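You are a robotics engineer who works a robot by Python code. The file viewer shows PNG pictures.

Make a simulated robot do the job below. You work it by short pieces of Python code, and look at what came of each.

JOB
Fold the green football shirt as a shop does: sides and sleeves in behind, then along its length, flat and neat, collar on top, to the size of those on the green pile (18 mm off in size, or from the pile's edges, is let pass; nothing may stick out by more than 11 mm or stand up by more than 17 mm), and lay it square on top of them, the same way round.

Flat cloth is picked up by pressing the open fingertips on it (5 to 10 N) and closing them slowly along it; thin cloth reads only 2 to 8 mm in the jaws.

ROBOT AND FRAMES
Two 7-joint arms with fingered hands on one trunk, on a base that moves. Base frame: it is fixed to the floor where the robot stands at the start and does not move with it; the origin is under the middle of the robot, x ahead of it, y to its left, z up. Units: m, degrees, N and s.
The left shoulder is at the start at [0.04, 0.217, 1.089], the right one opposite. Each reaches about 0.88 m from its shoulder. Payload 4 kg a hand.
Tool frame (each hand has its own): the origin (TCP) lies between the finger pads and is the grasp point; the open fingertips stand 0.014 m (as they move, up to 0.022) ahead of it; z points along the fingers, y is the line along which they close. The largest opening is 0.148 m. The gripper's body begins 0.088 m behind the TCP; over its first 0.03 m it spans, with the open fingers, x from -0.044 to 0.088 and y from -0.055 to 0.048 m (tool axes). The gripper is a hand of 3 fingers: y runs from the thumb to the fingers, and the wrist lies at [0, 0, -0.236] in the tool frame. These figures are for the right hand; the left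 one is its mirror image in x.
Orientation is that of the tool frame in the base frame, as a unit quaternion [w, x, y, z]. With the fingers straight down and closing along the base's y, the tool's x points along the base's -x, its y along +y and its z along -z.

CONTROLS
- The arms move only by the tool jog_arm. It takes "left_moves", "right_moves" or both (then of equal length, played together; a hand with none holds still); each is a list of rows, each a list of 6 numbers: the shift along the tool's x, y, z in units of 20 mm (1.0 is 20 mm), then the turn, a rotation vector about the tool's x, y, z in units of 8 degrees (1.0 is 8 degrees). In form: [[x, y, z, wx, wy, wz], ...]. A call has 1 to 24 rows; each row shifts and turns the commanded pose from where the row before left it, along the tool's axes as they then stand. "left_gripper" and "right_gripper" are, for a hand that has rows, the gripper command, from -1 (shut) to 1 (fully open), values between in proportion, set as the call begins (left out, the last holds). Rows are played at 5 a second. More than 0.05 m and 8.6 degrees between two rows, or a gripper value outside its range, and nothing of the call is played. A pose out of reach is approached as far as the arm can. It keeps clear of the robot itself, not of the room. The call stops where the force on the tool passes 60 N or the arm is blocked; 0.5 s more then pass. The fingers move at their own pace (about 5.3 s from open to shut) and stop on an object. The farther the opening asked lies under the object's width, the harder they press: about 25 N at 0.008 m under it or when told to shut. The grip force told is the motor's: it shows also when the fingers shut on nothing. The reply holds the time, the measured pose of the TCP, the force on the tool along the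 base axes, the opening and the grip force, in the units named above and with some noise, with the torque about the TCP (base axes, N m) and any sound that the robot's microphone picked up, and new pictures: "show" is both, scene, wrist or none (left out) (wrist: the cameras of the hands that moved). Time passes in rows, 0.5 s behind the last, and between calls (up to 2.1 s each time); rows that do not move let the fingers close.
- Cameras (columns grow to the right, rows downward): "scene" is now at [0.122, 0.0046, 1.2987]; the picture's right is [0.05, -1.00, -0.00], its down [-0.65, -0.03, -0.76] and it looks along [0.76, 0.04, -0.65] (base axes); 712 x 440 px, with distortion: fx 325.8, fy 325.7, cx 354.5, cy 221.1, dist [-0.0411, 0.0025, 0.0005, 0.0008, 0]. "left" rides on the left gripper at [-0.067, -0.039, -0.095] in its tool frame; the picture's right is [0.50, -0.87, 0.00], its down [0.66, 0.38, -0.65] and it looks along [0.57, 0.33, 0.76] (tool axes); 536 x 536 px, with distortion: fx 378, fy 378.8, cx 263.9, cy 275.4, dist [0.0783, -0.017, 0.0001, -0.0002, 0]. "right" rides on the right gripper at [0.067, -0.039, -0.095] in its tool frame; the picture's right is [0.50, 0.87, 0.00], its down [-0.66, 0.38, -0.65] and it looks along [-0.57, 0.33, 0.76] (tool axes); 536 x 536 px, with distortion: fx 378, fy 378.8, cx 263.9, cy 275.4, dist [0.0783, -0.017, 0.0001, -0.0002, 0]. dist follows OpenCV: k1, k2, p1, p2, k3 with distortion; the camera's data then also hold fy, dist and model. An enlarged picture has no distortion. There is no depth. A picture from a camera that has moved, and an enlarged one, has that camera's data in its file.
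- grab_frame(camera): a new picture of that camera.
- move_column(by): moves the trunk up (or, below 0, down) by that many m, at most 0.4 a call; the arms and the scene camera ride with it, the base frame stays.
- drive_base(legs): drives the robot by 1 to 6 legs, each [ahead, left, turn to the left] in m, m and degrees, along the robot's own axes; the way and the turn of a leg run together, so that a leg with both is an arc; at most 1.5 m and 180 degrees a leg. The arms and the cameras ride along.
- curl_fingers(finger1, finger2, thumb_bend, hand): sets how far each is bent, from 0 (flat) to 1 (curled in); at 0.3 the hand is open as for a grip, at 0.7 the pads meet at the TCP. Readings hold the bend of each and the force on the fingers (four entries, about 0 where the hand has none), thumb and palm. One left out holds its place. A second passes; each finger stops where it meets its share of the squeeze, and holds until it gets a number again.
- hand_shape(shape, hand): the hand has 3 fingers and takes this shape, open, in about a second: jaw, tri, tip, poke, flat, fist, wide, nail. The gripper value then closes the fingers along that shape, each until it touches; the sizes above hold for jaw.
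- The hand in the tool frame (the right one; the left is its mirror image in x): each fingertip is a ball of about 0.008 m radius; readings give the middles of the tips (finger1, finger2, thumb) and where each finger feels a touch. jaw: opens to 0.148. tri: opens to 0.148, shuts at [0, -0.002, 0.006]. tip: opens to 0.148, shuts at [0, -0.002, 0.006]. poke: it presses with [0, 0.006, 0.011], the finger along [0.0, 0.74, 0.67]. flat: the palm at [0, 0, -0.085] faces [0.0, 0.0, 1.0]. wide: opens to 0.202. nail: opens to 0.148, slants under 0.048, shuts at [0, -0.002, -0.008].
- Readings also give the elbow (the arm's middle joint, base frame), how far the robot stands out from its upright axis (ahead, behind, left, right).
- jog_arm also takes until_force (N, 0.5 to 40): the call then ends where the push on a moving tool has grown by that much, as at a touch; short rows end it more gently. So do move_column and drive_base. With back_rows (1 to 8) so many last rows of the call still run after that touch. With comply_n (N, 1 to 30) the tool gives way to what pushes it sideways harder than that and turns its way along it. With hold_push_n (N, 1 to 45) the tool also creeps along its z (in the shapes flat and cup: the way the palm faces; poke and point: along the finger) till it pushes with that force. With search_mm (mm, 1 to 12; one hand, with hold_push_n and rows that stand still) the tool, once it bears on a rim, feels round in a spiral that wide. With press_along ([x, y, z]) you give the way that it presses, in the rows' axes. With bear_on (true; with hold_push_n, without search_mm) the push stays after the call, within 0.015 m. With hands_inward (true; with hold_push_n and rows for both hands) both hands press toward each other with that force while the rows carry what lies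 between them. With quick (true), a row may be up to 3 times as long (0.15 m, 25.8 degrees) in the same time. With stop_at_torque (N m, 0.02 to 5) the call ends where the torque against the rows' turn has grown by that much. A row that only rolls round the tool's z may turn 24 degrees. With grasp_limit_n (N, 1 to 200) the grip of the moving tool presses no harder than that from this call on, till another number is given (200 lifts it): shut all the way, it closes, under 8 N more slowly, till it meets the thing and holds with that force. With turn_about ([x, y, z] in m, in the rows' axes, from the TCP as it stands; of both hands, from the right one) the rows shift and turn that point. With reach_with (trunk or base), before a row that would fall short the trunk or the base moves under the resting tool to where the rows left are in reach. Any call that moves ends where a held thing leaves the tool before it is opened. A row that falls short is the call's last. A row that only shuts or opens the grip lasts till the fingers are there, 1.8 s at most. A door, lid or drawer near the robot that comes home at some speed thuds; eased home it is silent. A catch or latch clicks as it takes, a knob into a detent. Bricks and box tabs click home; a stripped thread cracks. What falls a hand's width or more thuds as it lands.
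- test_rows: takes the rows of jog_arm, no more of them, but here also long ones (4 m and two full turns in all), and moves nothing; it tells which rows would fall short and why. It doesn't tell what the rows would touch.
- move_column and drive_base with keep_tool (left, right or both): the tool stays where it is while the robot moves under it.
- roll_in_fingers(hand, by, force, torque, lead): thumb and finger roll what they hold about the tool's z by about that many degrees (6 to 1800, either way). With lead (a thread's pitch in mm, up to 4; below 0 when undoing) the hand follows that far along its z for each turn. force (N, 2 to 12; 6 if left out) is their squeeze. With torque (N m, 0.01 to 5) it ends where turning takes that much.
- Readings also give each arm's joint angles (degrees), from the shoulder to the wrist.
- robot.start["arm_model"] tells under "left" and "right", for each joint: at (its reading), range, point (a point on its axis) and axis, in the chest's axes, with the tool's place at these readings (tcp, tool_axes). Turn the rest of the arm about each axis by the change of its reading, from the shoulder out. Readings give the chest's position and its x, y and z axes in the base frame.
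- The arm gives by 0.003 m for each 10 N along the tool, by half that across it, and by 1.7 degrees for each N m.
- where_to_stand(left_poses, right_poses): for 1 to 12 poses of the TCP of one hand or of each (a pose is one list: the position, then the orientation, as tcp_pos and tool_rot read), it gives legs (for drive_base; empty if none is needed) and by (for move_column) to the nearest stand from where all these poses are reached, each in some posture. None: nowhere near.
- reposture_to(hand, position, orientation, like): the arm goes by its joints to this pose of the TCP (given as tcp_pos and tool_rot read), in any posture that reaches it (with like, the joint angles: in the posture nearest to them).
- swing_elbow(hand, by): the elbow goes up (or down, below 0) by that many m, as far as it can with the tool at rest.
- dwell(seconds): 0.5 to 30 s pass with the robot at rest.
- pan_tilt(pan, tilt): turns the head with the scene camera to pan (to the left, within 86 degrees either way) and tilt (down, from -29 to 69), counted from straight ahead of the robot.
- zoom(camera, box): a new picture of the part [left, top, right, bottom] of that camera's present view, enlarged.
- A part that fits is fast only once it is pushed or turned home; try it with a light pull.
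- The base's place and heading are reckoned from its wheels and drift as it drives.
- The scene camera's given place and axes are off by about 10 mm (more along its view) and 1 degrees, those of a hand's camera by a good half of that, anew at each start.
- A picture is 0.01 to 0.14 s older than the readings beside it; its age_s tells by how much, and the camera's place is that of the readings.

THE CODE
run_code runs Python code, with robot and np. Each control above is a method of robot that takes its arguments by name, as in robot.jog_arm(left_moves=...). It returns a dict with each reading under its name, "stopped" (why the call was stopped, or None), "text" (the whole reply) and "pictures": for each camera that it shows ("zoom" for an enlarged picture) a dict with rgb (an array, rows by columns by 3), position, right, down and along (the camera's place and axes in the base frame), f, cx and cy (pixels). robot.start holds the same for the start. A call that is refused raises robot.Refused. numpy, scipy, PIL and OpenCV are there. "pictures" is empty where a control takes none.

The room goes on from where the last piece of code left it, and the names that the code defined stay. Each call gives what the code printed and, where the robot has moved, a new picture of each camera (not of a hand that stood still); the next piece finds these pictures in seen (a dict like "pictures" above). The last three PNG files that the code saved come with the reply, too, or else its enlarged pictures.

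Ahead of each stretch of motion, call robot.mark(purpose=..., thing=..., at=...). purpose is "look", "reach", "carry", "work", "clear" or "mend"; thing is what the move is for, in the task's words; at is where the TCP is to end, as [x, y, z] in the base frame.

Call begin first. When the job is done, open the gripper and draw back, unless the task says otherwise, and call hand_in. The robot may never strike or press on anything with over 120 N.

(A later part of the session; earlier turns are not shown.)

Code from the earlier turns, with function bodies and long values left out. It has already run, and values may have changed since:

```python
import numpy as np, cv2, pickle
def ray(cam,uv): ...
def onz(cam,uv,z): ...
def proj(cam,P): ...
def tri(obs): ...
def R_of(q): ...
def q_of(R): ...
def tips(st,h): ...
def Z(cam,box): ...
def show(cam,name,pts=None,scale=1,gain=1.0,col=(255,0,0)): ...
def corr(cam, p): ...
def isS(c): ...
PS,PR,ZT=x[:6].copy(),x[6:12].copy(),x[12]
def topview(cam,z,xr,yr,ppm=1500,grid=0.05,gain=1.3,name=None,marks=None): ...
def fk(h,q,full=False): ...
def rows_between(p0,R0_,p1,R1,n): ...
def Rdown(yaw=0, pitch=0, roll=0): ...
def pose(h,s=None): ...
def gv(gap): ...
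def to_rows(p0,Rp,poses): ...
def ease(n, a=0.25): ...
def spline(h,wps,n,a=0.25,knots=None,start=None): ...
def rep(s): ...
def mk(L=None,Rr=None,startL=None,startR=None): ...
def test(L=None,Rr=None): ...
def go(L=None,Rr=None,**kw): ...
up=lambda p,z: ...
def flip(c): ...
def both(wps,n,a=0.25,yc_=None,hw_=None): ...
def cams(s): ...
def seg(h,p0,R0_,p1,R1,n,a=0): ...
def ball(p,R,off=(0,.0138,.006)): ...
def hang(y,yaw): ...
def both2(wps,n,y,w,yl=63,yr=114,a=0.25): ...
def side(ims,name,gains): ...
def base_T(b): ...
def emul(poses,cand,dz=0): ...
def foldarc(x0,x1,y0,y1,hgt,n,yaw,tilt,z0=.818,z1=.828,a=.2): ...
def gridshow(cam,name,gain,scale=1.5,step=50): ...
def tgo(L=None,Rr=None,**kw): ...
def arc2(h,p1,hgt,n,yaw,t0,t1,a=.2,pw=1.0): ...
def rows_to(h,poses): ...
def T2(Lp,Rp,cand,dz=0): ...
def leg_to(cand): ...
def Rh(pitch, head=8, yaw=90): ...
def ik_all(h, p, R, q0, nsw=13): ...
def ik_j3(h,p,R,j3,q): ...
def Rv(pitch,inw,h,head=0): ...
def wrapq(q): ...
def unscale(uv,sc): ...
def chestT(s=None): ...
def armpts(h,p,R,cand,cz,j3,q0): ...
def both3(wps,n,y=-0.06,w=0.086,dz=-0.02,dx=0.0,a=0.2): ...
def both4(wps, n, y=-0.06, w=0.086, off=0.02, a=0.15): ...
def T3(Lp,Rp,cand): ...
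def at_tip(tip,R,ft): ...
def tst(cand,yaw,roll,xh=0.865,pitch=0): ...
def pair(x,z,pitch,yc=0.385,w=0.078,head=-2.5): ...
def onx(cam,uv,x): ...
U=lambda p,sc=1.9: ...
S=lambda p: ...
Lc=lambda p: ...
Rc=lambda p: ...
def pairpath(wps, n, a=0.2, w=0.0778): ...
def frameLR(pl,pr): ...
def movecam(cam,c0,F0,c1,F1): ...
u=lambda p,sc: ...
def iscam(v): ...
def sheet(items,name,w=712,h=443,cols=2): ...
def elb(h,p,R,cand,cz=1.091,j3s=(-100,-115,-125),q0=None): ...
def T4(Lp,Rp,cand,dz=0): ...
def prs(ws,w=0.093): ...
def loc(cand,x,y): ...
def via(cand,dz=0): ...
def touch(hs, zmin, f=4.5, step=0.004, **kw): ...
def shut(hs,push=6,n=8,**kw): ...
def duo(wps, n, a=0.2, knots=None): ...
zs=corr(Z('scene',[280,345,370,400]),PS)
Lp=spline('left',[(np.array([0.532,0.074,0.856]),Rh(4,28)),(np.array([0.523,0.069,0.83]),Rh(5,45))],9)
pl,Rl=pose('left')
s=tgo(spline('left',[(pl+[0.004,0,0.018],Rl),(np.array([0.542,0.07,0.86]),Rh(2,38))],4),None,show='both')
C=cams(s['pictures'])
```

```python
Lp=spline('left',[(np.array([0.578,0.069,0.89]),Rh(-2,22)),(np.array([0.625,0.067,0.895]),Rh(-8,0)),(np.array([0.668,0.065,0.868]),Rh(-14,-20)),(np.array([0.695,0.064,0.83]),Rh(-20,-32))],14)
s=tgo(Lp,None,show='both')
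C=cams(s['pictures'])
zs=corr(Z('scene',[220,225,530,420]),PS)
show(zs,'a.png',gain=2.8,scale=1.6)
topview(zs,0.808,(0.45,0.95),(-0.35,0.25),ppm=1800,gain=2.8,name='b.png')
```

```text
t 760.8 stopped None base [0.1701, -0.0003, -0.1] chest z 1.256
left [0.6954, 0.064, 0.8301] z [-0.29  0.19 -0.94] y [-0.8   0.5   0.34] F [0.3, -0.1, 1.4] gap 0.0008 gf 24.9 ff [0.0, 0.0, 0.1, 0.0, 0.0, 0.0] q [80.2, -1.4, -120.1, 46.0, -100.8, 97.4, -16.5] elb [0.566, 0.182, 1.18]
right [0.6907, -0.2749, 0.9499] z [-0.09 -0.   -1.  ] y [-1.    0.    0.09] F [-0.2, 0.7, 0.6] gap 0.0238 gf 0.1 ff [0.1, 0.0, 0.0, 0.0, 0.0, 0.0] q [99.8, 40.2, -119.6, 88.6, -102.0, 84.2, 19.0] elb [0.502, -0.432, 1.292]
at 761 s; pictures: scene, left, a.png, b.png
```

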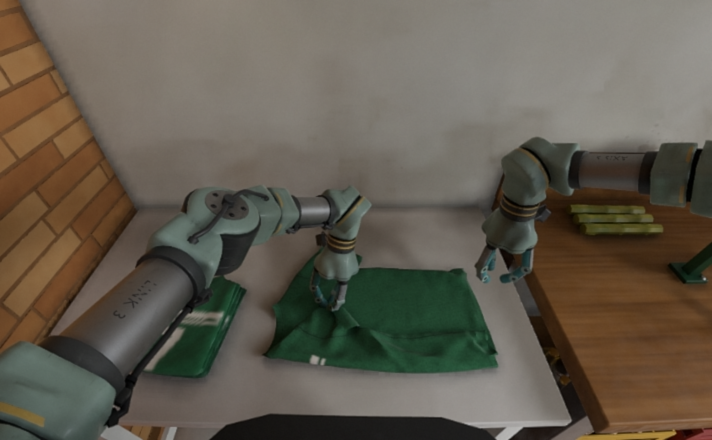

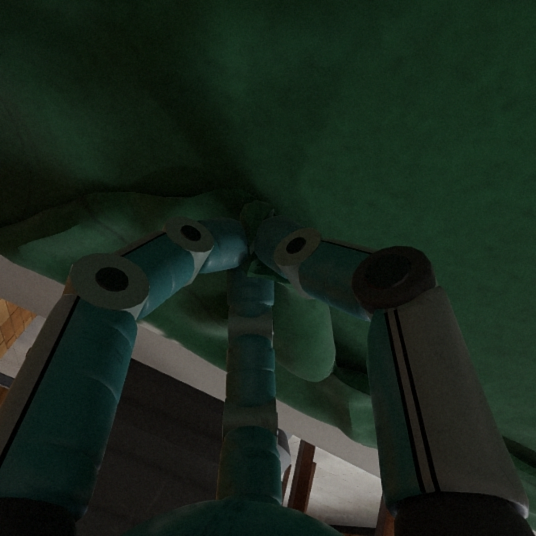

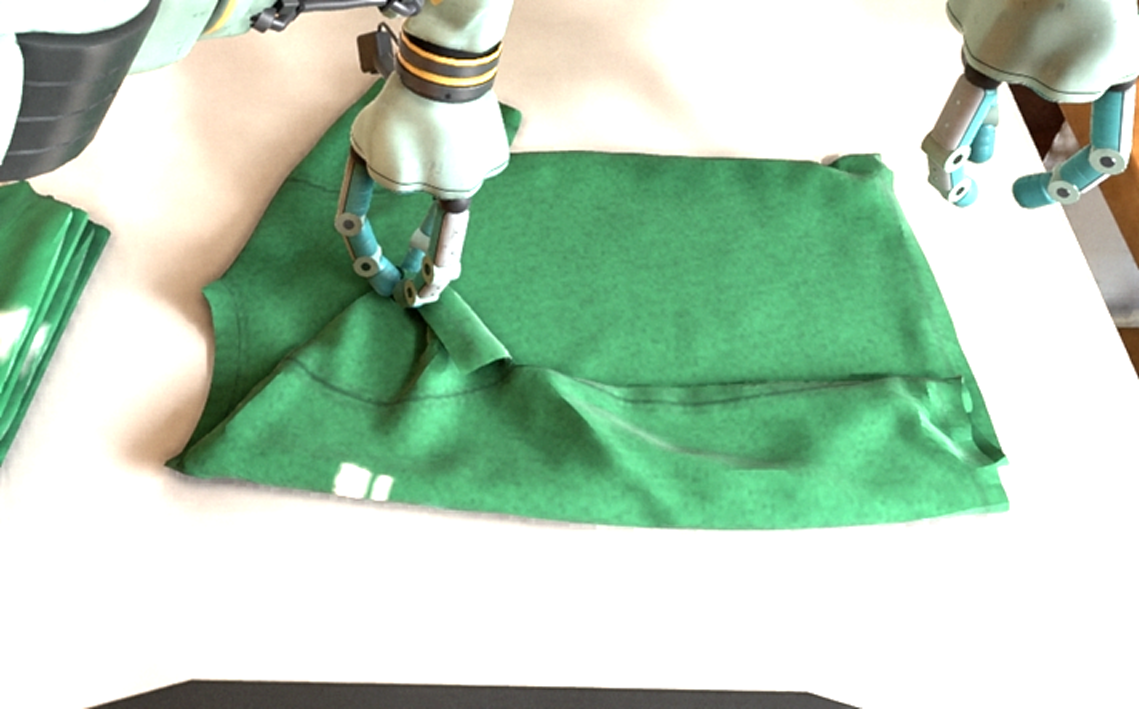

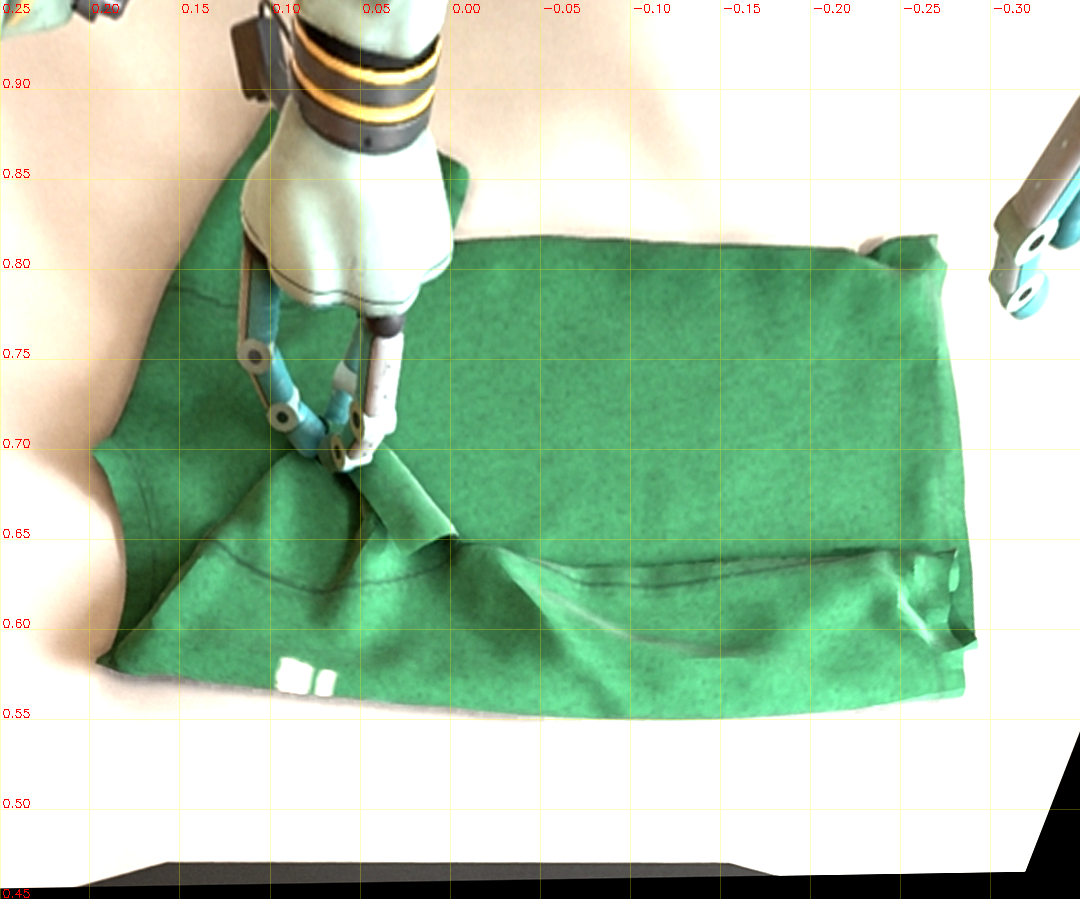

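```python
robot.mark(purpose='mend',thing='near sleeve of the green shirt: let the side fold roll back out',at=[0.657,0.088,0.83])
Lp=spline('left',[(np.array([0.64,0.075,0.885]),Rh(-12,-20)),(np.array([0.57,0.085,0.915]),Rh(-3,-5)),(np.array([0.515,0.088,0.905]),Rh(3,5))],10)
s=tgo(Lp,None,show='scene')
zs=corr(Z('scene',[220,225,530,420]),PS)
topview(zs,0.808,(0.45,0.95),(-0.35,0.25),ppm=1800,gain=2.8,name='b.png')
```

```text
t 764.1 stopped None base [0.1701, -0.0003, -0.1] chest z 1.2528
left [0.515, 0.0889, 0.9045] z [ 0.05  0.   -1.  ] y [-0.99 -0.09 -0.05] F [0.8, -1.4, 0.2] gap 0.0008 gf 25.1 ff [0.0, 0.0, 0.0, 0.0, 0.1, 0.0] q [88.1, 25.5, -112.9, 130.1, -136.0, 88.3, 87.5] elb [0.55, 0.349, 1.231]
right [0.6907, -0.2747, 0.95] z [-0.09 -0.   -1.  ] y [-1.    0.    0.09] F [-0.4, 0.3, 0.4] gap 0.0238 gf 0.0 ff [0.0, 0.1, 0.0, 0.1, 0.0, 0.1] q [100.1, 40.3, -119.6, 88.5, -101.9, 84.5, 18.7] elb [0.502, -0.432, 1.291]
at 764 s; pictures: scene, left, b.png
```

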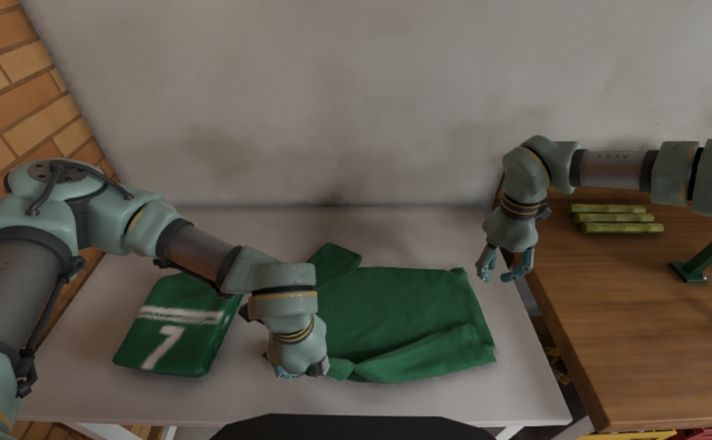

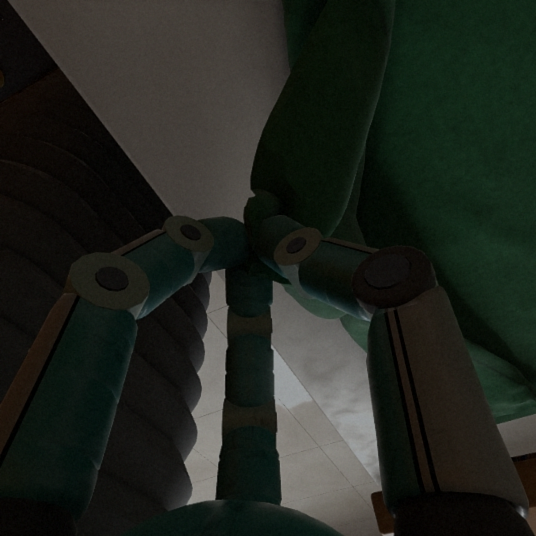

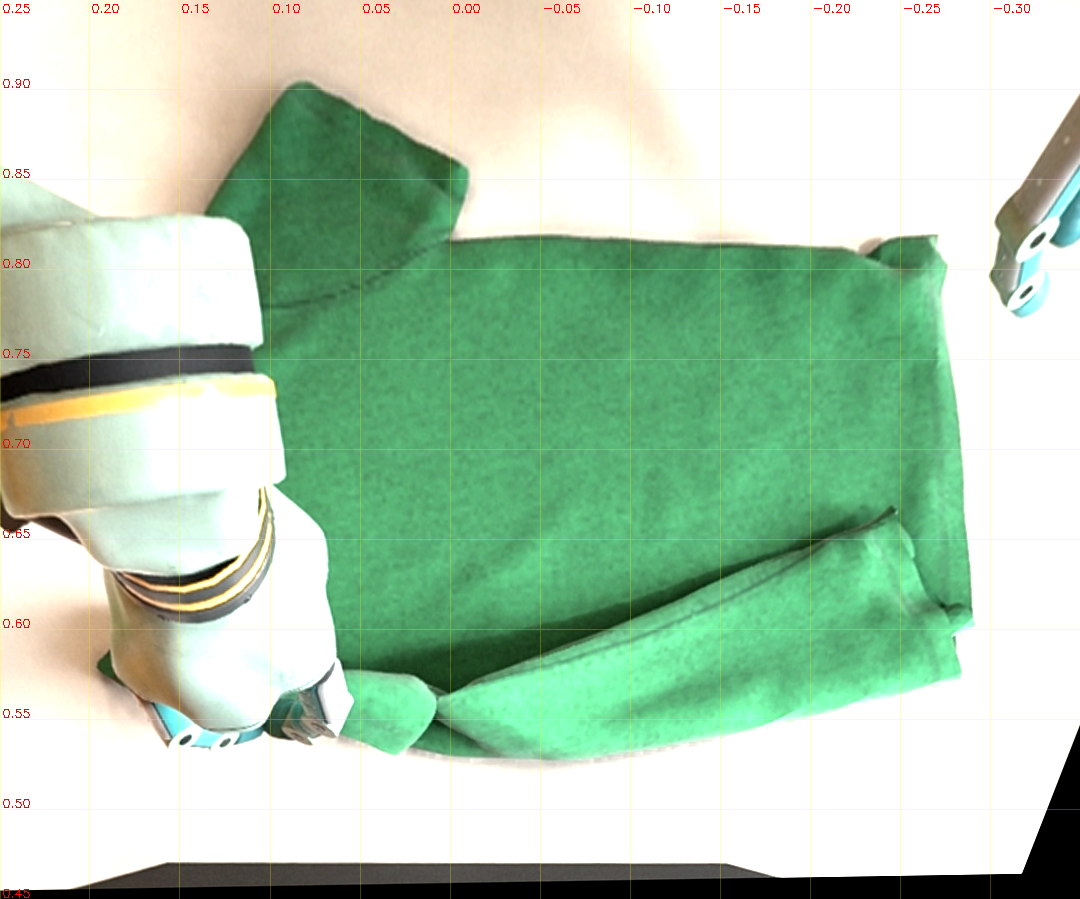

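```python
cr=corr(robot.grab_frame(camera='right')['pictures']['right'],PR)
show(cr,'a.png',gain=2.6,scale=1.8)
zb=corr(Z('right',[230,110,440,290]),PR);show(zb,'b.png',gain=2.6,scale=1.6)
zc_=corr(Z('scene',[420,305,515,380]),PS);show(zc_,'c.png',gain=3.2,scale=1.3)
```

```text
at 765 s; pictures: a.png, b.png, c.png
```

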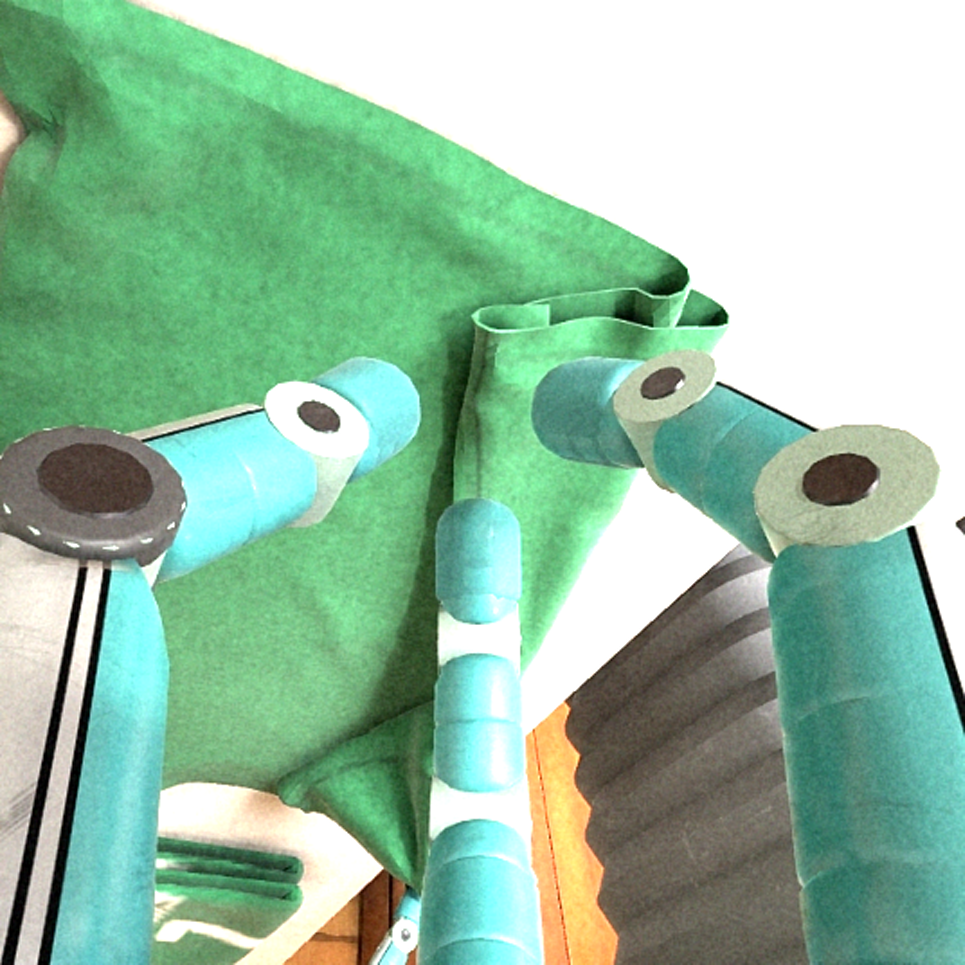

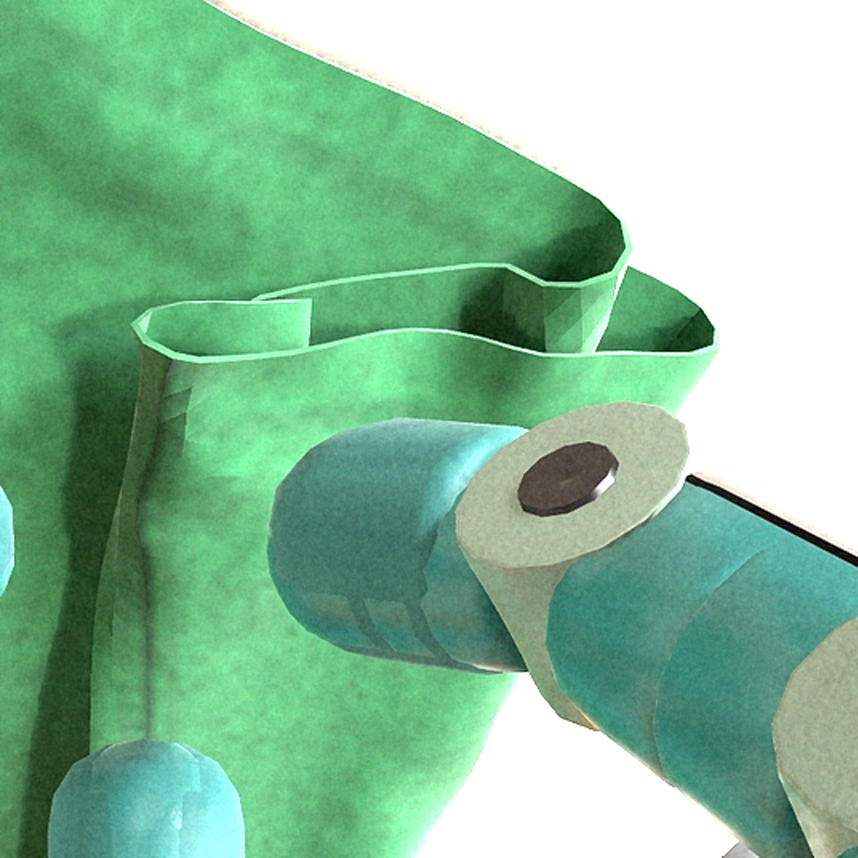

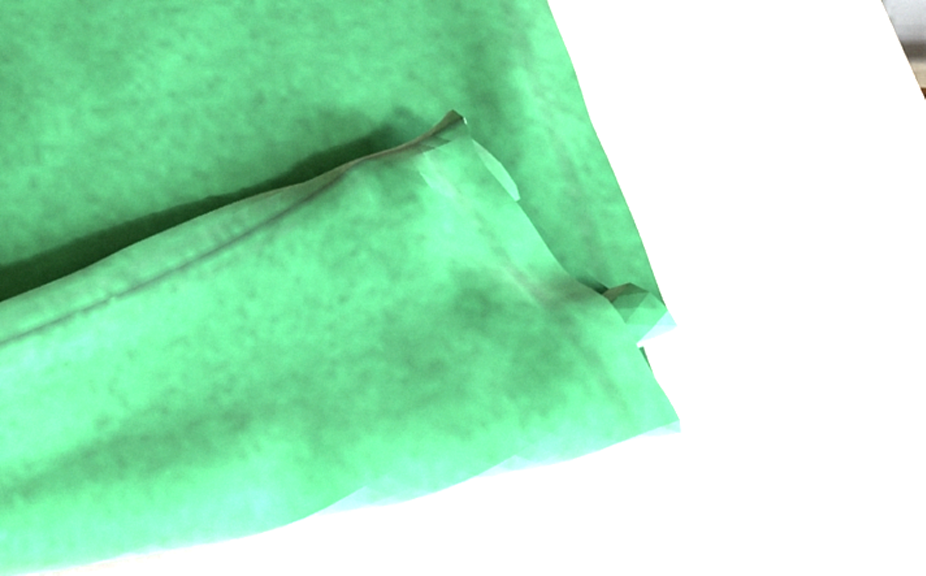

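```python
print(tri([(zc_,u((455,112),1.3)),(zb,u((135,325),1.6))]))
print(tri([(zc_,u((680,428),1.3)),(zb,u((717,345),1.6))]))
print(tri([(zc_,u((675,323),1.3)),(zb,u((632,250),1.6))]))
robot.mark(purpose='mend',thing='near flap of the green shirt: take its hem corner, which slid inward',at=[0.63,-0.232,0.82])
Rp=spline('right',[(np.array([0.645,-0.245,0.89]),Rh(0,14)),(np.array([0.630,-0.232,0.855]),Rh(1,20))],7)
s=tgo(None,Rp,right_gripper=gv(0.036),show='wrist')
cr=corr(s['pictures']['right'],PR);tr=tips(s,'right');print(tr)
show(cr,'a.png',gain=2.6,scale=1.8,pts=[up(t,0.812) for t in tr])
```

```text
(array([ 0.6625, -0.2441,  0.8163]), [array([3.4, 2.4]), array([-5.2,  2.3])])
(array([ 0.5708, -0.2837,  0.8132]), [array([5.3, 2.2]), array([-6.3,  2.7])])
(array([ 0.5983, -0.2904,  0.8164]), [array([6.9, 2.8]), array([-8.9,  4.1])])
t 766.7 stopped None base [0.1701, -0.0003, -0.1] chest z 1.2528
left [0.5151, 0.0889, 0.9044] z [ 0.05  0.   -1.  ] y [-0.99 -0.09 -0.05] F [0.7, -1.3, 0.2] gap 0.0008 gf 24.7 ff [0.1, 0.0, 0.0, 0.0, 0.0, 0.0] q [88.1, 25.5, -112.9, 130.0, -136.0, 88.3, 87.4] elb [0.55, 0.349, 1.231]
right [0.6301, -0.2316, 0.8553] z [ 0.02  0.   -1.  ] y [-0.94 -0.34 -0.02] F [0.3, 0.1, 1.4] gap 0.034 gf 0.1 ff [0.0, 0.1, 0.1, 0.0, 0.0, 0.0] q [90.2, 41.2, -121.8, 105.5, -119.5, 69.2, 28.4] elb [0.5, -0.438, 1.239]
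[[ 0.6254 -0.258   0.8491]
 [ 0.6101 -0.2148  0.8491]
 [ 0.6541 -0.2226  0.849 ]]
at 767 s; pictures: scene, right, a.png
```

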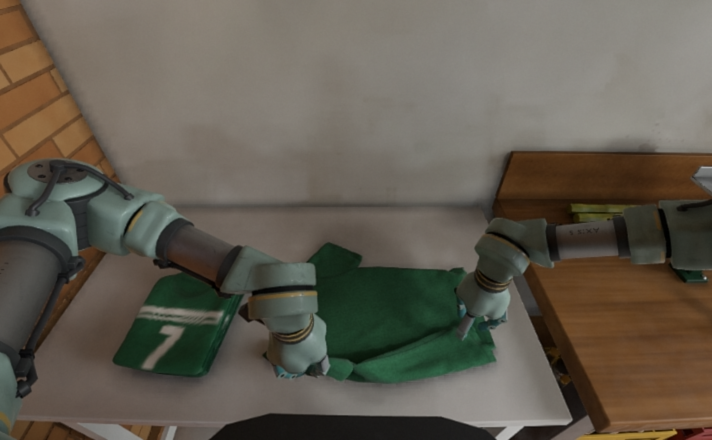

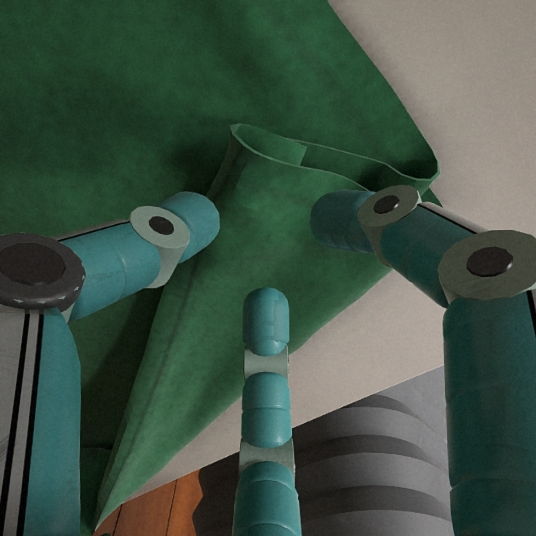

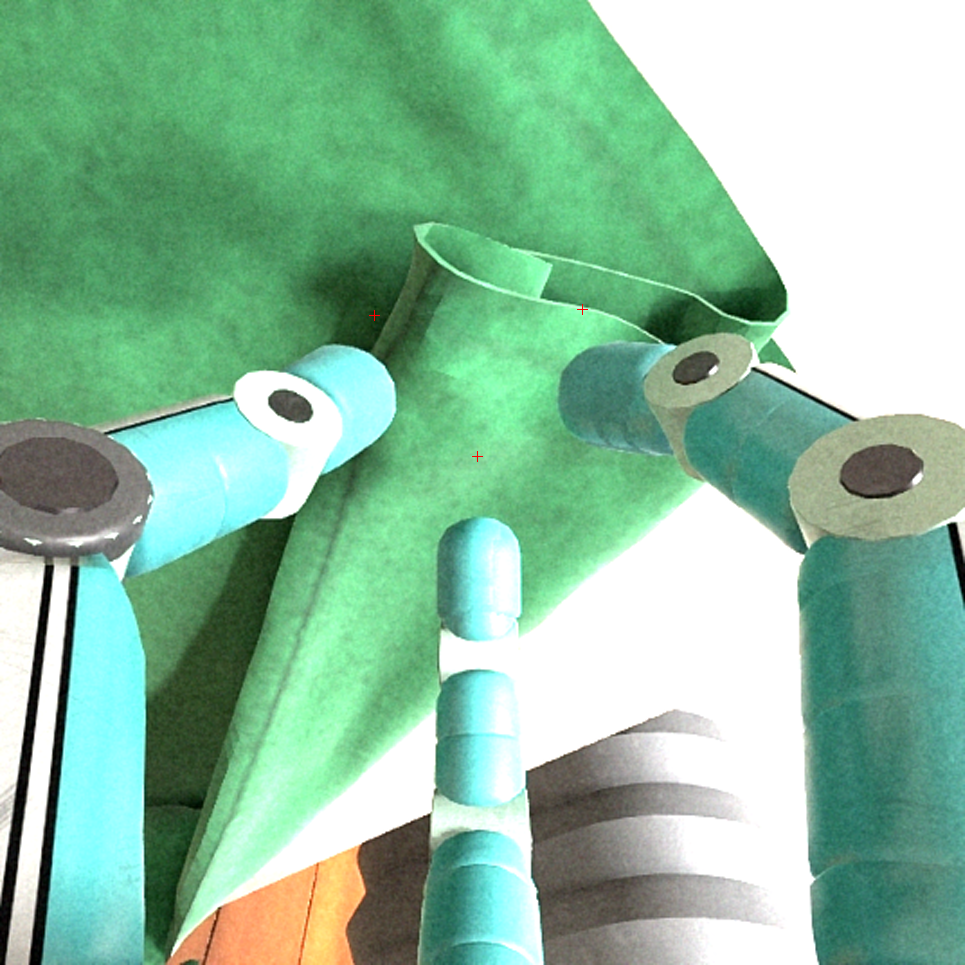

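```python
s=tgo(None,spline('right',[(np.array([0.6355,-0.229,0.835]),Rh(1,20))],3,a=0))
s=touch(['right'],0.812,f=3.5,step=0.003)
print(tips(s,'right'))
s=rep(robot.jog_arm(right_moves=[[0,0,0,0,0,0]]*8,right_gripper=-1))
pr,Rr_=pose('right')
s=tgo(None,spline('right',[(pr+[-0.005,-0.004,0.015],Rr_),(np.array([0.615,-0.245,0.858]),Rh(2,16))],4),show='both')
C=cams(s['pictures'])
show(C['right'],'a.png',gain=2.6,scale=1.6)
```

```text
t 767.8 stopped None base [0.1701, -0.0003, -0.1] chest z 1.2528
left [0.5151, 0.0889, 0.9044] z [ 0.05  0.   -1.  ] y [-0.99 -0.09 -0.05] F [0.4, -1.3, 0.5] gap 0.0008 gf 25.0 ff [0.0, 0.1, 0.0, 0.0, 0.0, 0.0] q [88.1, 25.5, -112.9, 130.1, -136.0, 88.3, 87.4] elb [0.55, 0.349, 1.231]
right [0.6352, -0.2288, 0.8351] z [ 0.02  0.01 -1.  ] y [-0.94 -0.34 -0.02] F [0.4, 0.0, 1.4] gap 0.034 gf 0.0 ff [0.1, 0.1, 0.0, 0.0, 0.0, 0.0] q [87.3, 40.1, -121.3, 102.3, -119.5, 67.2, 27.7] elb [0.503, -0.432, 1.224]
t 769.9 stopped stopped in row 8 (right hand): the force on the tool changed by as much as was asked; the commanded pose now lies on the row's line, as far along as the tool got base [0.1701, -0.0003, -0.1] chest z 1.2567
left [0.5155, 0.0889, 0.9042] z [ 0.05  0.   -1.  ] y [-0.99 -0.09 -0.05] F [0.7, -1.2, 0.3] gap 0.0008 gf 24.8 ff [0.1, 0.0, 0.0, 0.0, 0.1, 0.1] q [87.7, 25.5, -113.2, 129.7, -136.4, 88.0, 87.4] elb [0.55, 0.349, 1.232]
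right [0.6354, -0.2287, 0.8201] z [ 0.01  0.01 -1.  ] y [-0.94 -0.34 -0.02] F [-0.6, 0.1, 3.7] gap 0.0346 gf 0.1 ff [0.1, 0.0, 0.0, 0.0, 0.0, 0.0] q [85.2, 39.1, -121.9, 100.1, -119.9, 65.0, 28.2] elb [0.505, -0.427, 1.217]
[[ 0.6309 -0.2533  0.8133]
 [ 0.6154 -0.2119  0.8141]
 [ 0.6594 -0.2196  0.8138]]
t 773.1 stopped None base [0.1701, -0.0003, -0.1] chest z 1.2567
left [0.515, 0.089, 0.9045] z [ 0.05  0.   -1.  ] y [-0.99 -0.09 -0.05] F [0.9, -1.6, 0.3] gap 0.0008 gf 24.6 ff [0.0, 0.0, 0.1, 0.1, 0.0, 0.0] q [87.7, 25.5, -113.2, 129.7, -136.4, 88.1, 87.5] elb [0.55, 0.349, 1.232]
right [0.6352, -0.2293, 0.8211] z [ 0.02  0.01 -1.  ] y [-0.94 -0.34 -0.02] F [-0.1, -0.2, 5.0] gap 0.0 gf 25.0 ff [0.1, 0.0, 0.1, 0.0, 0.0, 0.1] q [85.3, 39.2, -121.9, 100.2, -119.9, 65.0, 28.2] elb [0.505, -0.428, 1.217]
t 774.4 stopped None base [0.1701, -0.0003, -0.1] chest z 1.2567
left [0.5151, 0.0887, 0.9045] z [ 0.05  0.   -1.  ] y [-0.99 -0.09 -0.05] F [1.1, -1.1, 0.4] gap 0.0008 gf 25.1 ff [0.0, 0.1, 0.0, 0.0, 0.1, 0.0] q [87.7, 25.5, -113.2, 129.7, -136.4, 88.1, 87.5] elb [0.55, 0.349, 1.232]
right [0.615, -0.2447, 0.8564] z [ 0.03  0.01 -1.  ] y [-0.96 -0.28 -0.03] F [0.7, 0.5, 0.3] gap 0.0 gf 25.6 ff [0.0, 0.1, 0.0, 0.0, 0.0, 0.0] q [89.7, 44.5, -122.1, 109.2, -123.0, 68.9, 34.0] elb [0.486, -0.454, 1.24]
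at 774 s; pictures: scene, right, a.png
```

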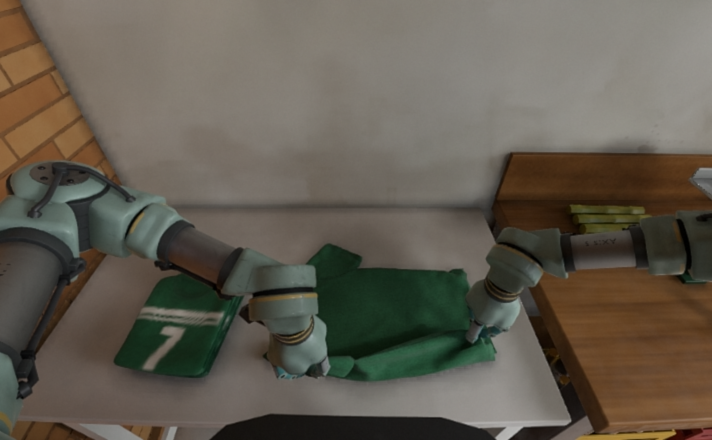

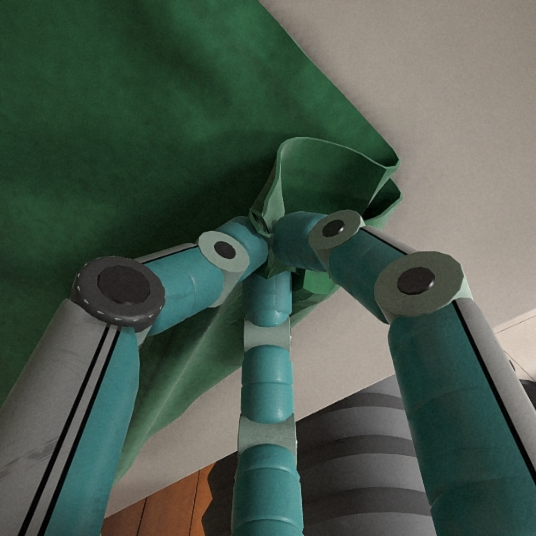

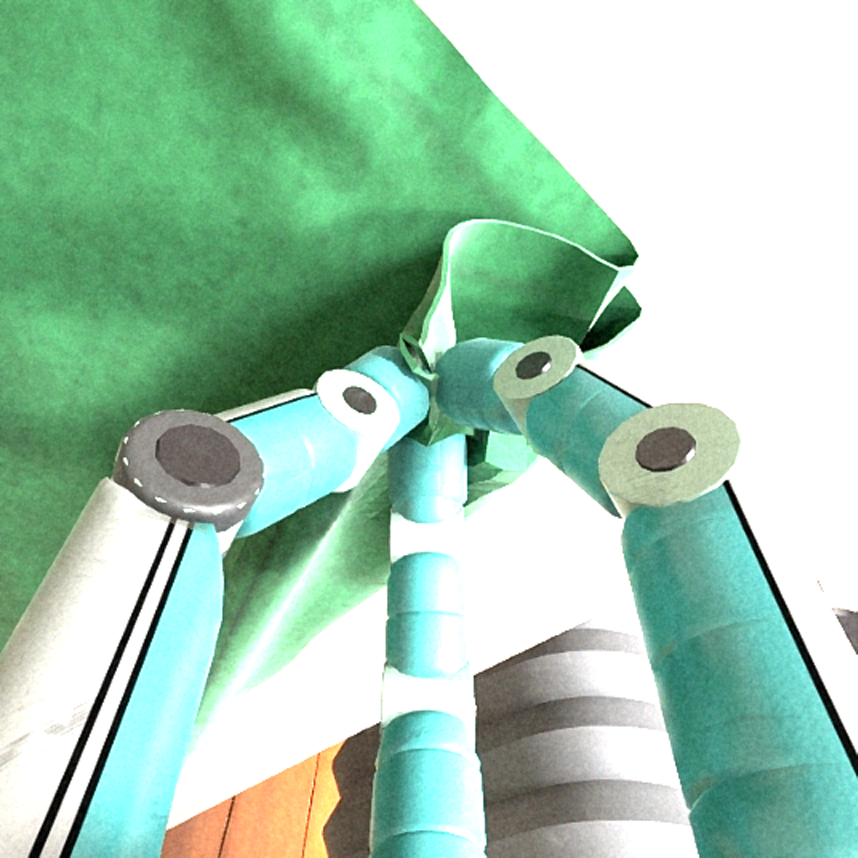

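```python
robot.mark(purpose='work',thing='fold the near side and sleeve of the green shirt in behind',at=[0.59,-0.262,0.83])
Rp=spline('right',[(np.array([0.56,-0.258,0.872]),Rh(3,6)),(np.array([0.512,-0.263,0.858]),Rh(5,0))],7)
s=tgo(None,Rp)
Lp=spline('left',[(np.array([0.565,0.089,0.895]),Rh(-3,-5)),(np.array([0.615,0.089,0.862]),Rh(-12,-20)),(np.array([0.645,0.088,0.833]),Rh(-20,-30))],11)
Rp=spline('right',[(np.array([0.538,-0.263,0.856]),Rh(-3,0)),(np.array([0.564,-0.263,0.845]),Rh(-12,0)),(np.array([0.58,-0.263,0.831]),Rh(-20,0))],11)
s=tgo(Lp,Rp,show='both')
C=cams(s['pictures'])
zs=corr(Z('scene',[220,225,530,420]),PS)
show(zs,'a.png',gain=2.8,scale=1.6)
topview(zs,0.808,(0.45,0.95),(-0.35,0.25),ppm=1800,gain=2.8,name='b.png')
```

```text
t 776.4 stopped None base [0.1701, -0.0003, -0.1] chest z 1.2555
left [0.5151, 0.0886, 0.9045] z [ 0.05  0.   -1.  ] y [-0.99 -0.09 -0.05] F [0.7, -1.4, 0.4] gap 0.0008 gf 25.2 ff [0.0, 0.0, 0.1, 0.1, 0.0, 0.1] q [87.8, 25.5, -113.1, 129.7, -136.2, 88.1, 87.4] elb [0.55, 0.349, 1.232]
right [0.5124, -0.2628, 0.8586] z [ 0.08 -0.   -1.  ] y [-1.   -0.   -0.08] F [1.0, 0.5, 1.4] gap 0.0 gf 24.7 ff [0.1, 0.1, 0.0, 0.0, 0.0, 0.0] q [86.8, 55.3, -124.4, 132.1, -145.1, 76.1, 64.7] elb [0.435, -0.502, 1.227]
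t 779.4 stopped None base [0.1701, -0.0003, -0.1] chest z 1.2569
left [0.6447, 0.0877, 0.8335] z [-0.29  0.17 -0.94] y [-0.82  0.47  0.34] F [0.5, 0.0, 1.6] gap 0.0008 gf 24.6 ff [0.0, 0.0, 0.0, 0.0, 0.0, 0.0] q [83.6, 8.4, -120.3, 70.0, -101.5, 90.1, 1.4] elb [0.57, 0.244, 1.202]
right [0.5801, -0.2629, 0.831] z [-0.33  0.   -0.94] y [-0.94 -0.    0.33] F [-2.6, 0.4, -0.4] gap 0.0 gf 24.7 ff [0.1, 0.1, 0.0, 0.0, 0.0, 0.0] q [85.3, 40.2, -122.0, 93.0, -101.9, 79.5, 24.9] elb [0.501, -0.433, 1.218]
at 779 s; pictures: scene, right, left, a.png, b.png
```

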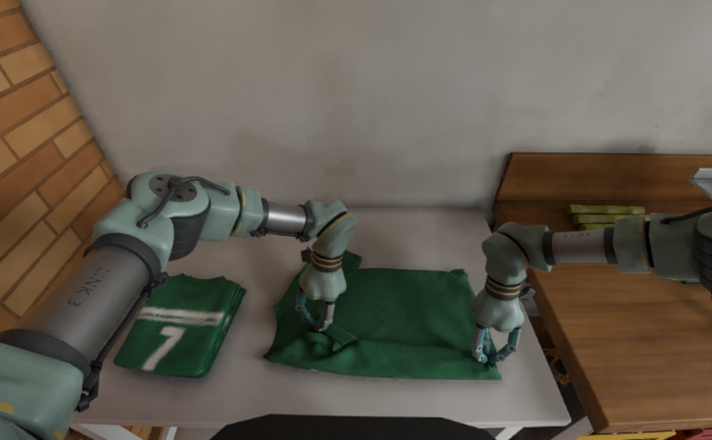

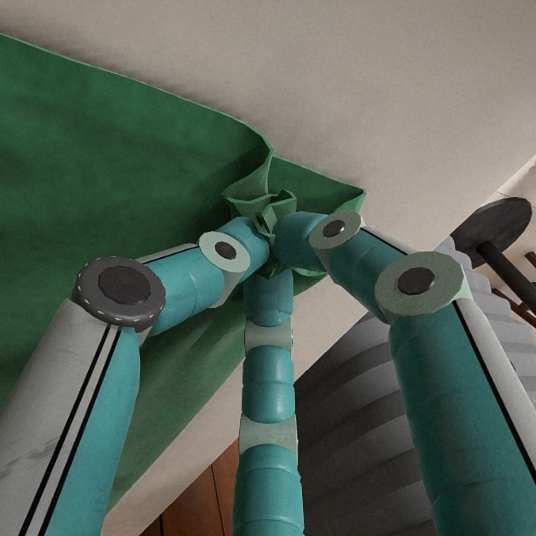

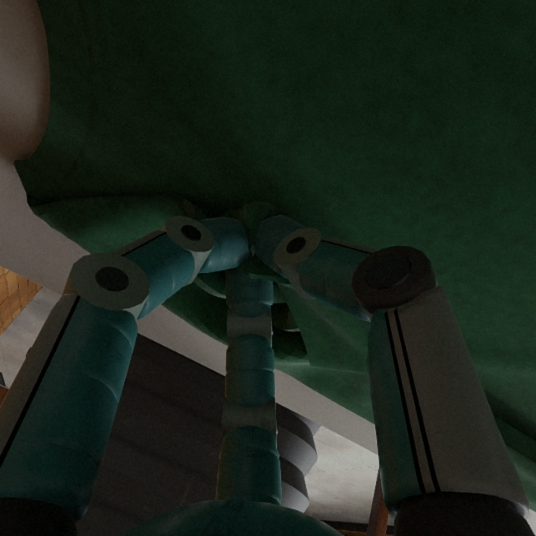

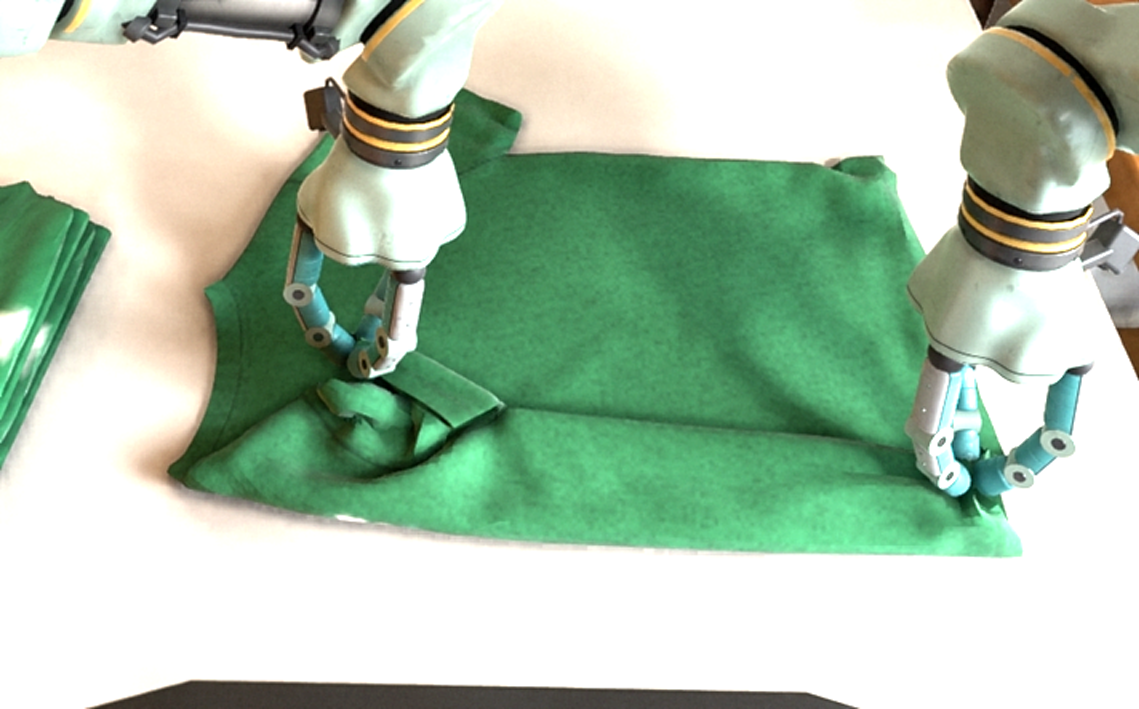

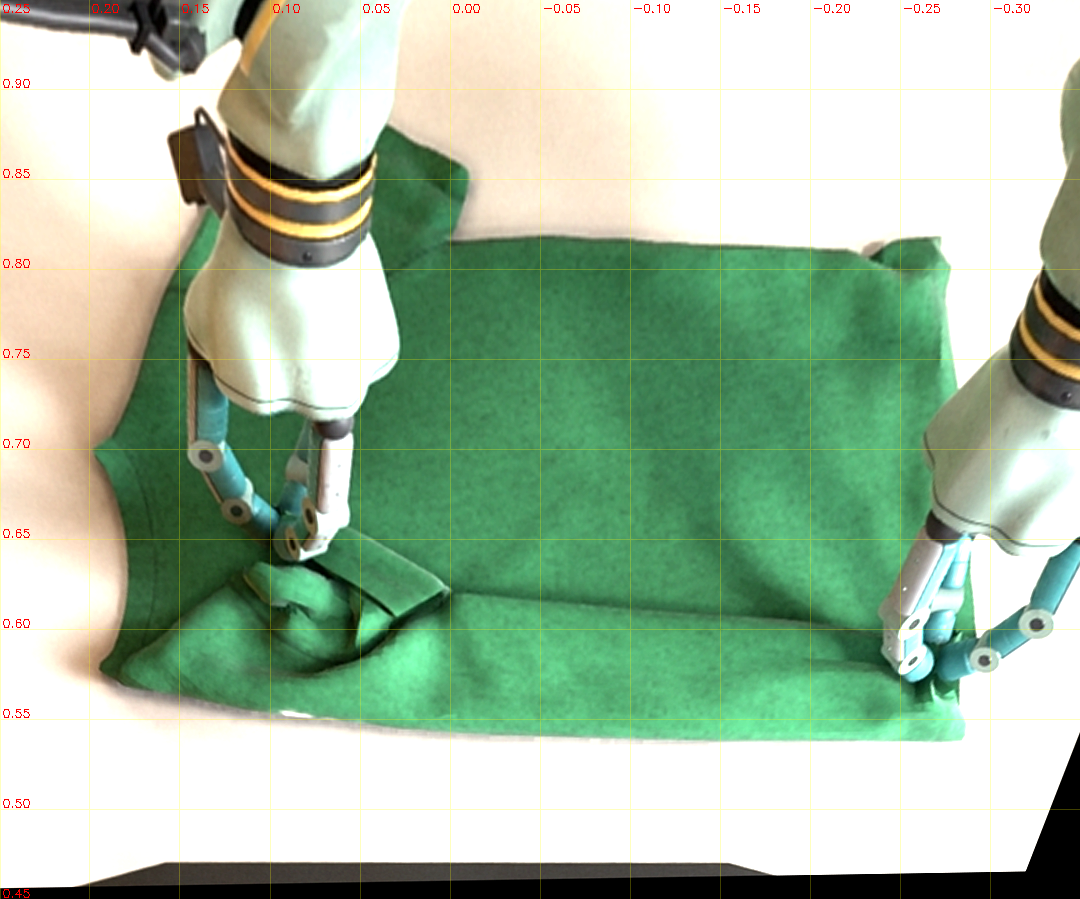

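```python
robot.mark(purpose='mend',thing='near sleeve of the green shirt: open the shoulder fold that ran too far in',at=[0.44,0.10,0.845])
Lp=spline('left',[(np.array([0.58,0.093,0.875]),Rh(-20,-15)),(np.array([0.50,0.098,0.878]),Rh(-22,5)),(np.array([0.44,0.10,0.848]),Rh(-25,15))],13)
Rp=spline('right',[(np.array([0.565,-0.262,0.847]),Rh(-16,0)),(np.array([0.54,-0.261,0.856]),Rh(-10,0)),(np.array([0.515,-0.26,0.853]),Rh(-5,0))],13)
test(Lp,Rp)
s=tgo(Lp,Rp,show='both')
C=cams(s['pictures'])
zs=corr(Z('scene',[220,225,530,420]),PS)
topview(zs,0.808,(0.45,0.95),(-0.35,0.25),ppm=1800,gain=2.8,name='b.png')
show(C['left'],'c.png',gain=5,scale=1.5)
```

```text
every row is in reach
left fingertips at the last pose, as now bent (base frame): [[0.432, 0.106, 0.845], [0.435, 0.093, 0.845], [0.447, 0.102, 0.839]]
right fingertips at the last pose, as now bent (base frame): [[0.508, -0.269, 0.847], [0.507, -0.251, 0.846], [0.52, -0.26, 0.846]]
t 782.6 stopped None base [0.1701, -0.0003, -0.1] chest z 1.2557
left [0.4408, 0.1011, 0.8486] z [-0.41 -0.11 -0.9 ] y [-0.87 -0.23  0.43] F [1.9, -1.4, 1.2] gap 0.0008 gf 24.8 ff [0.1, 0.0, 0.1, 0.0, 0.0, 0.0] q [76.2, 31.9, -112.3, 118.5, -111.0, 76.6, 76.6] elb [0.522, 0.386, 1.1681]
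right [0.5144, -0.2604, 0.8534] z [-0.1  0.  -1. ] y [-1.  -0.   0.1] F [0.3, 1.2, 0.1] gap 0.0 gf 24.6 ff [0.0, 0.0, 0.1, 0.0, 0.0, 0.0] q [88.2, 51.8, -123.9, 123.1, -127.0, 74.1, 53.8] elb [0.453, -0.488, 1.232]
at 783 s; pictures: scene, right, left, b.png, c.png
```

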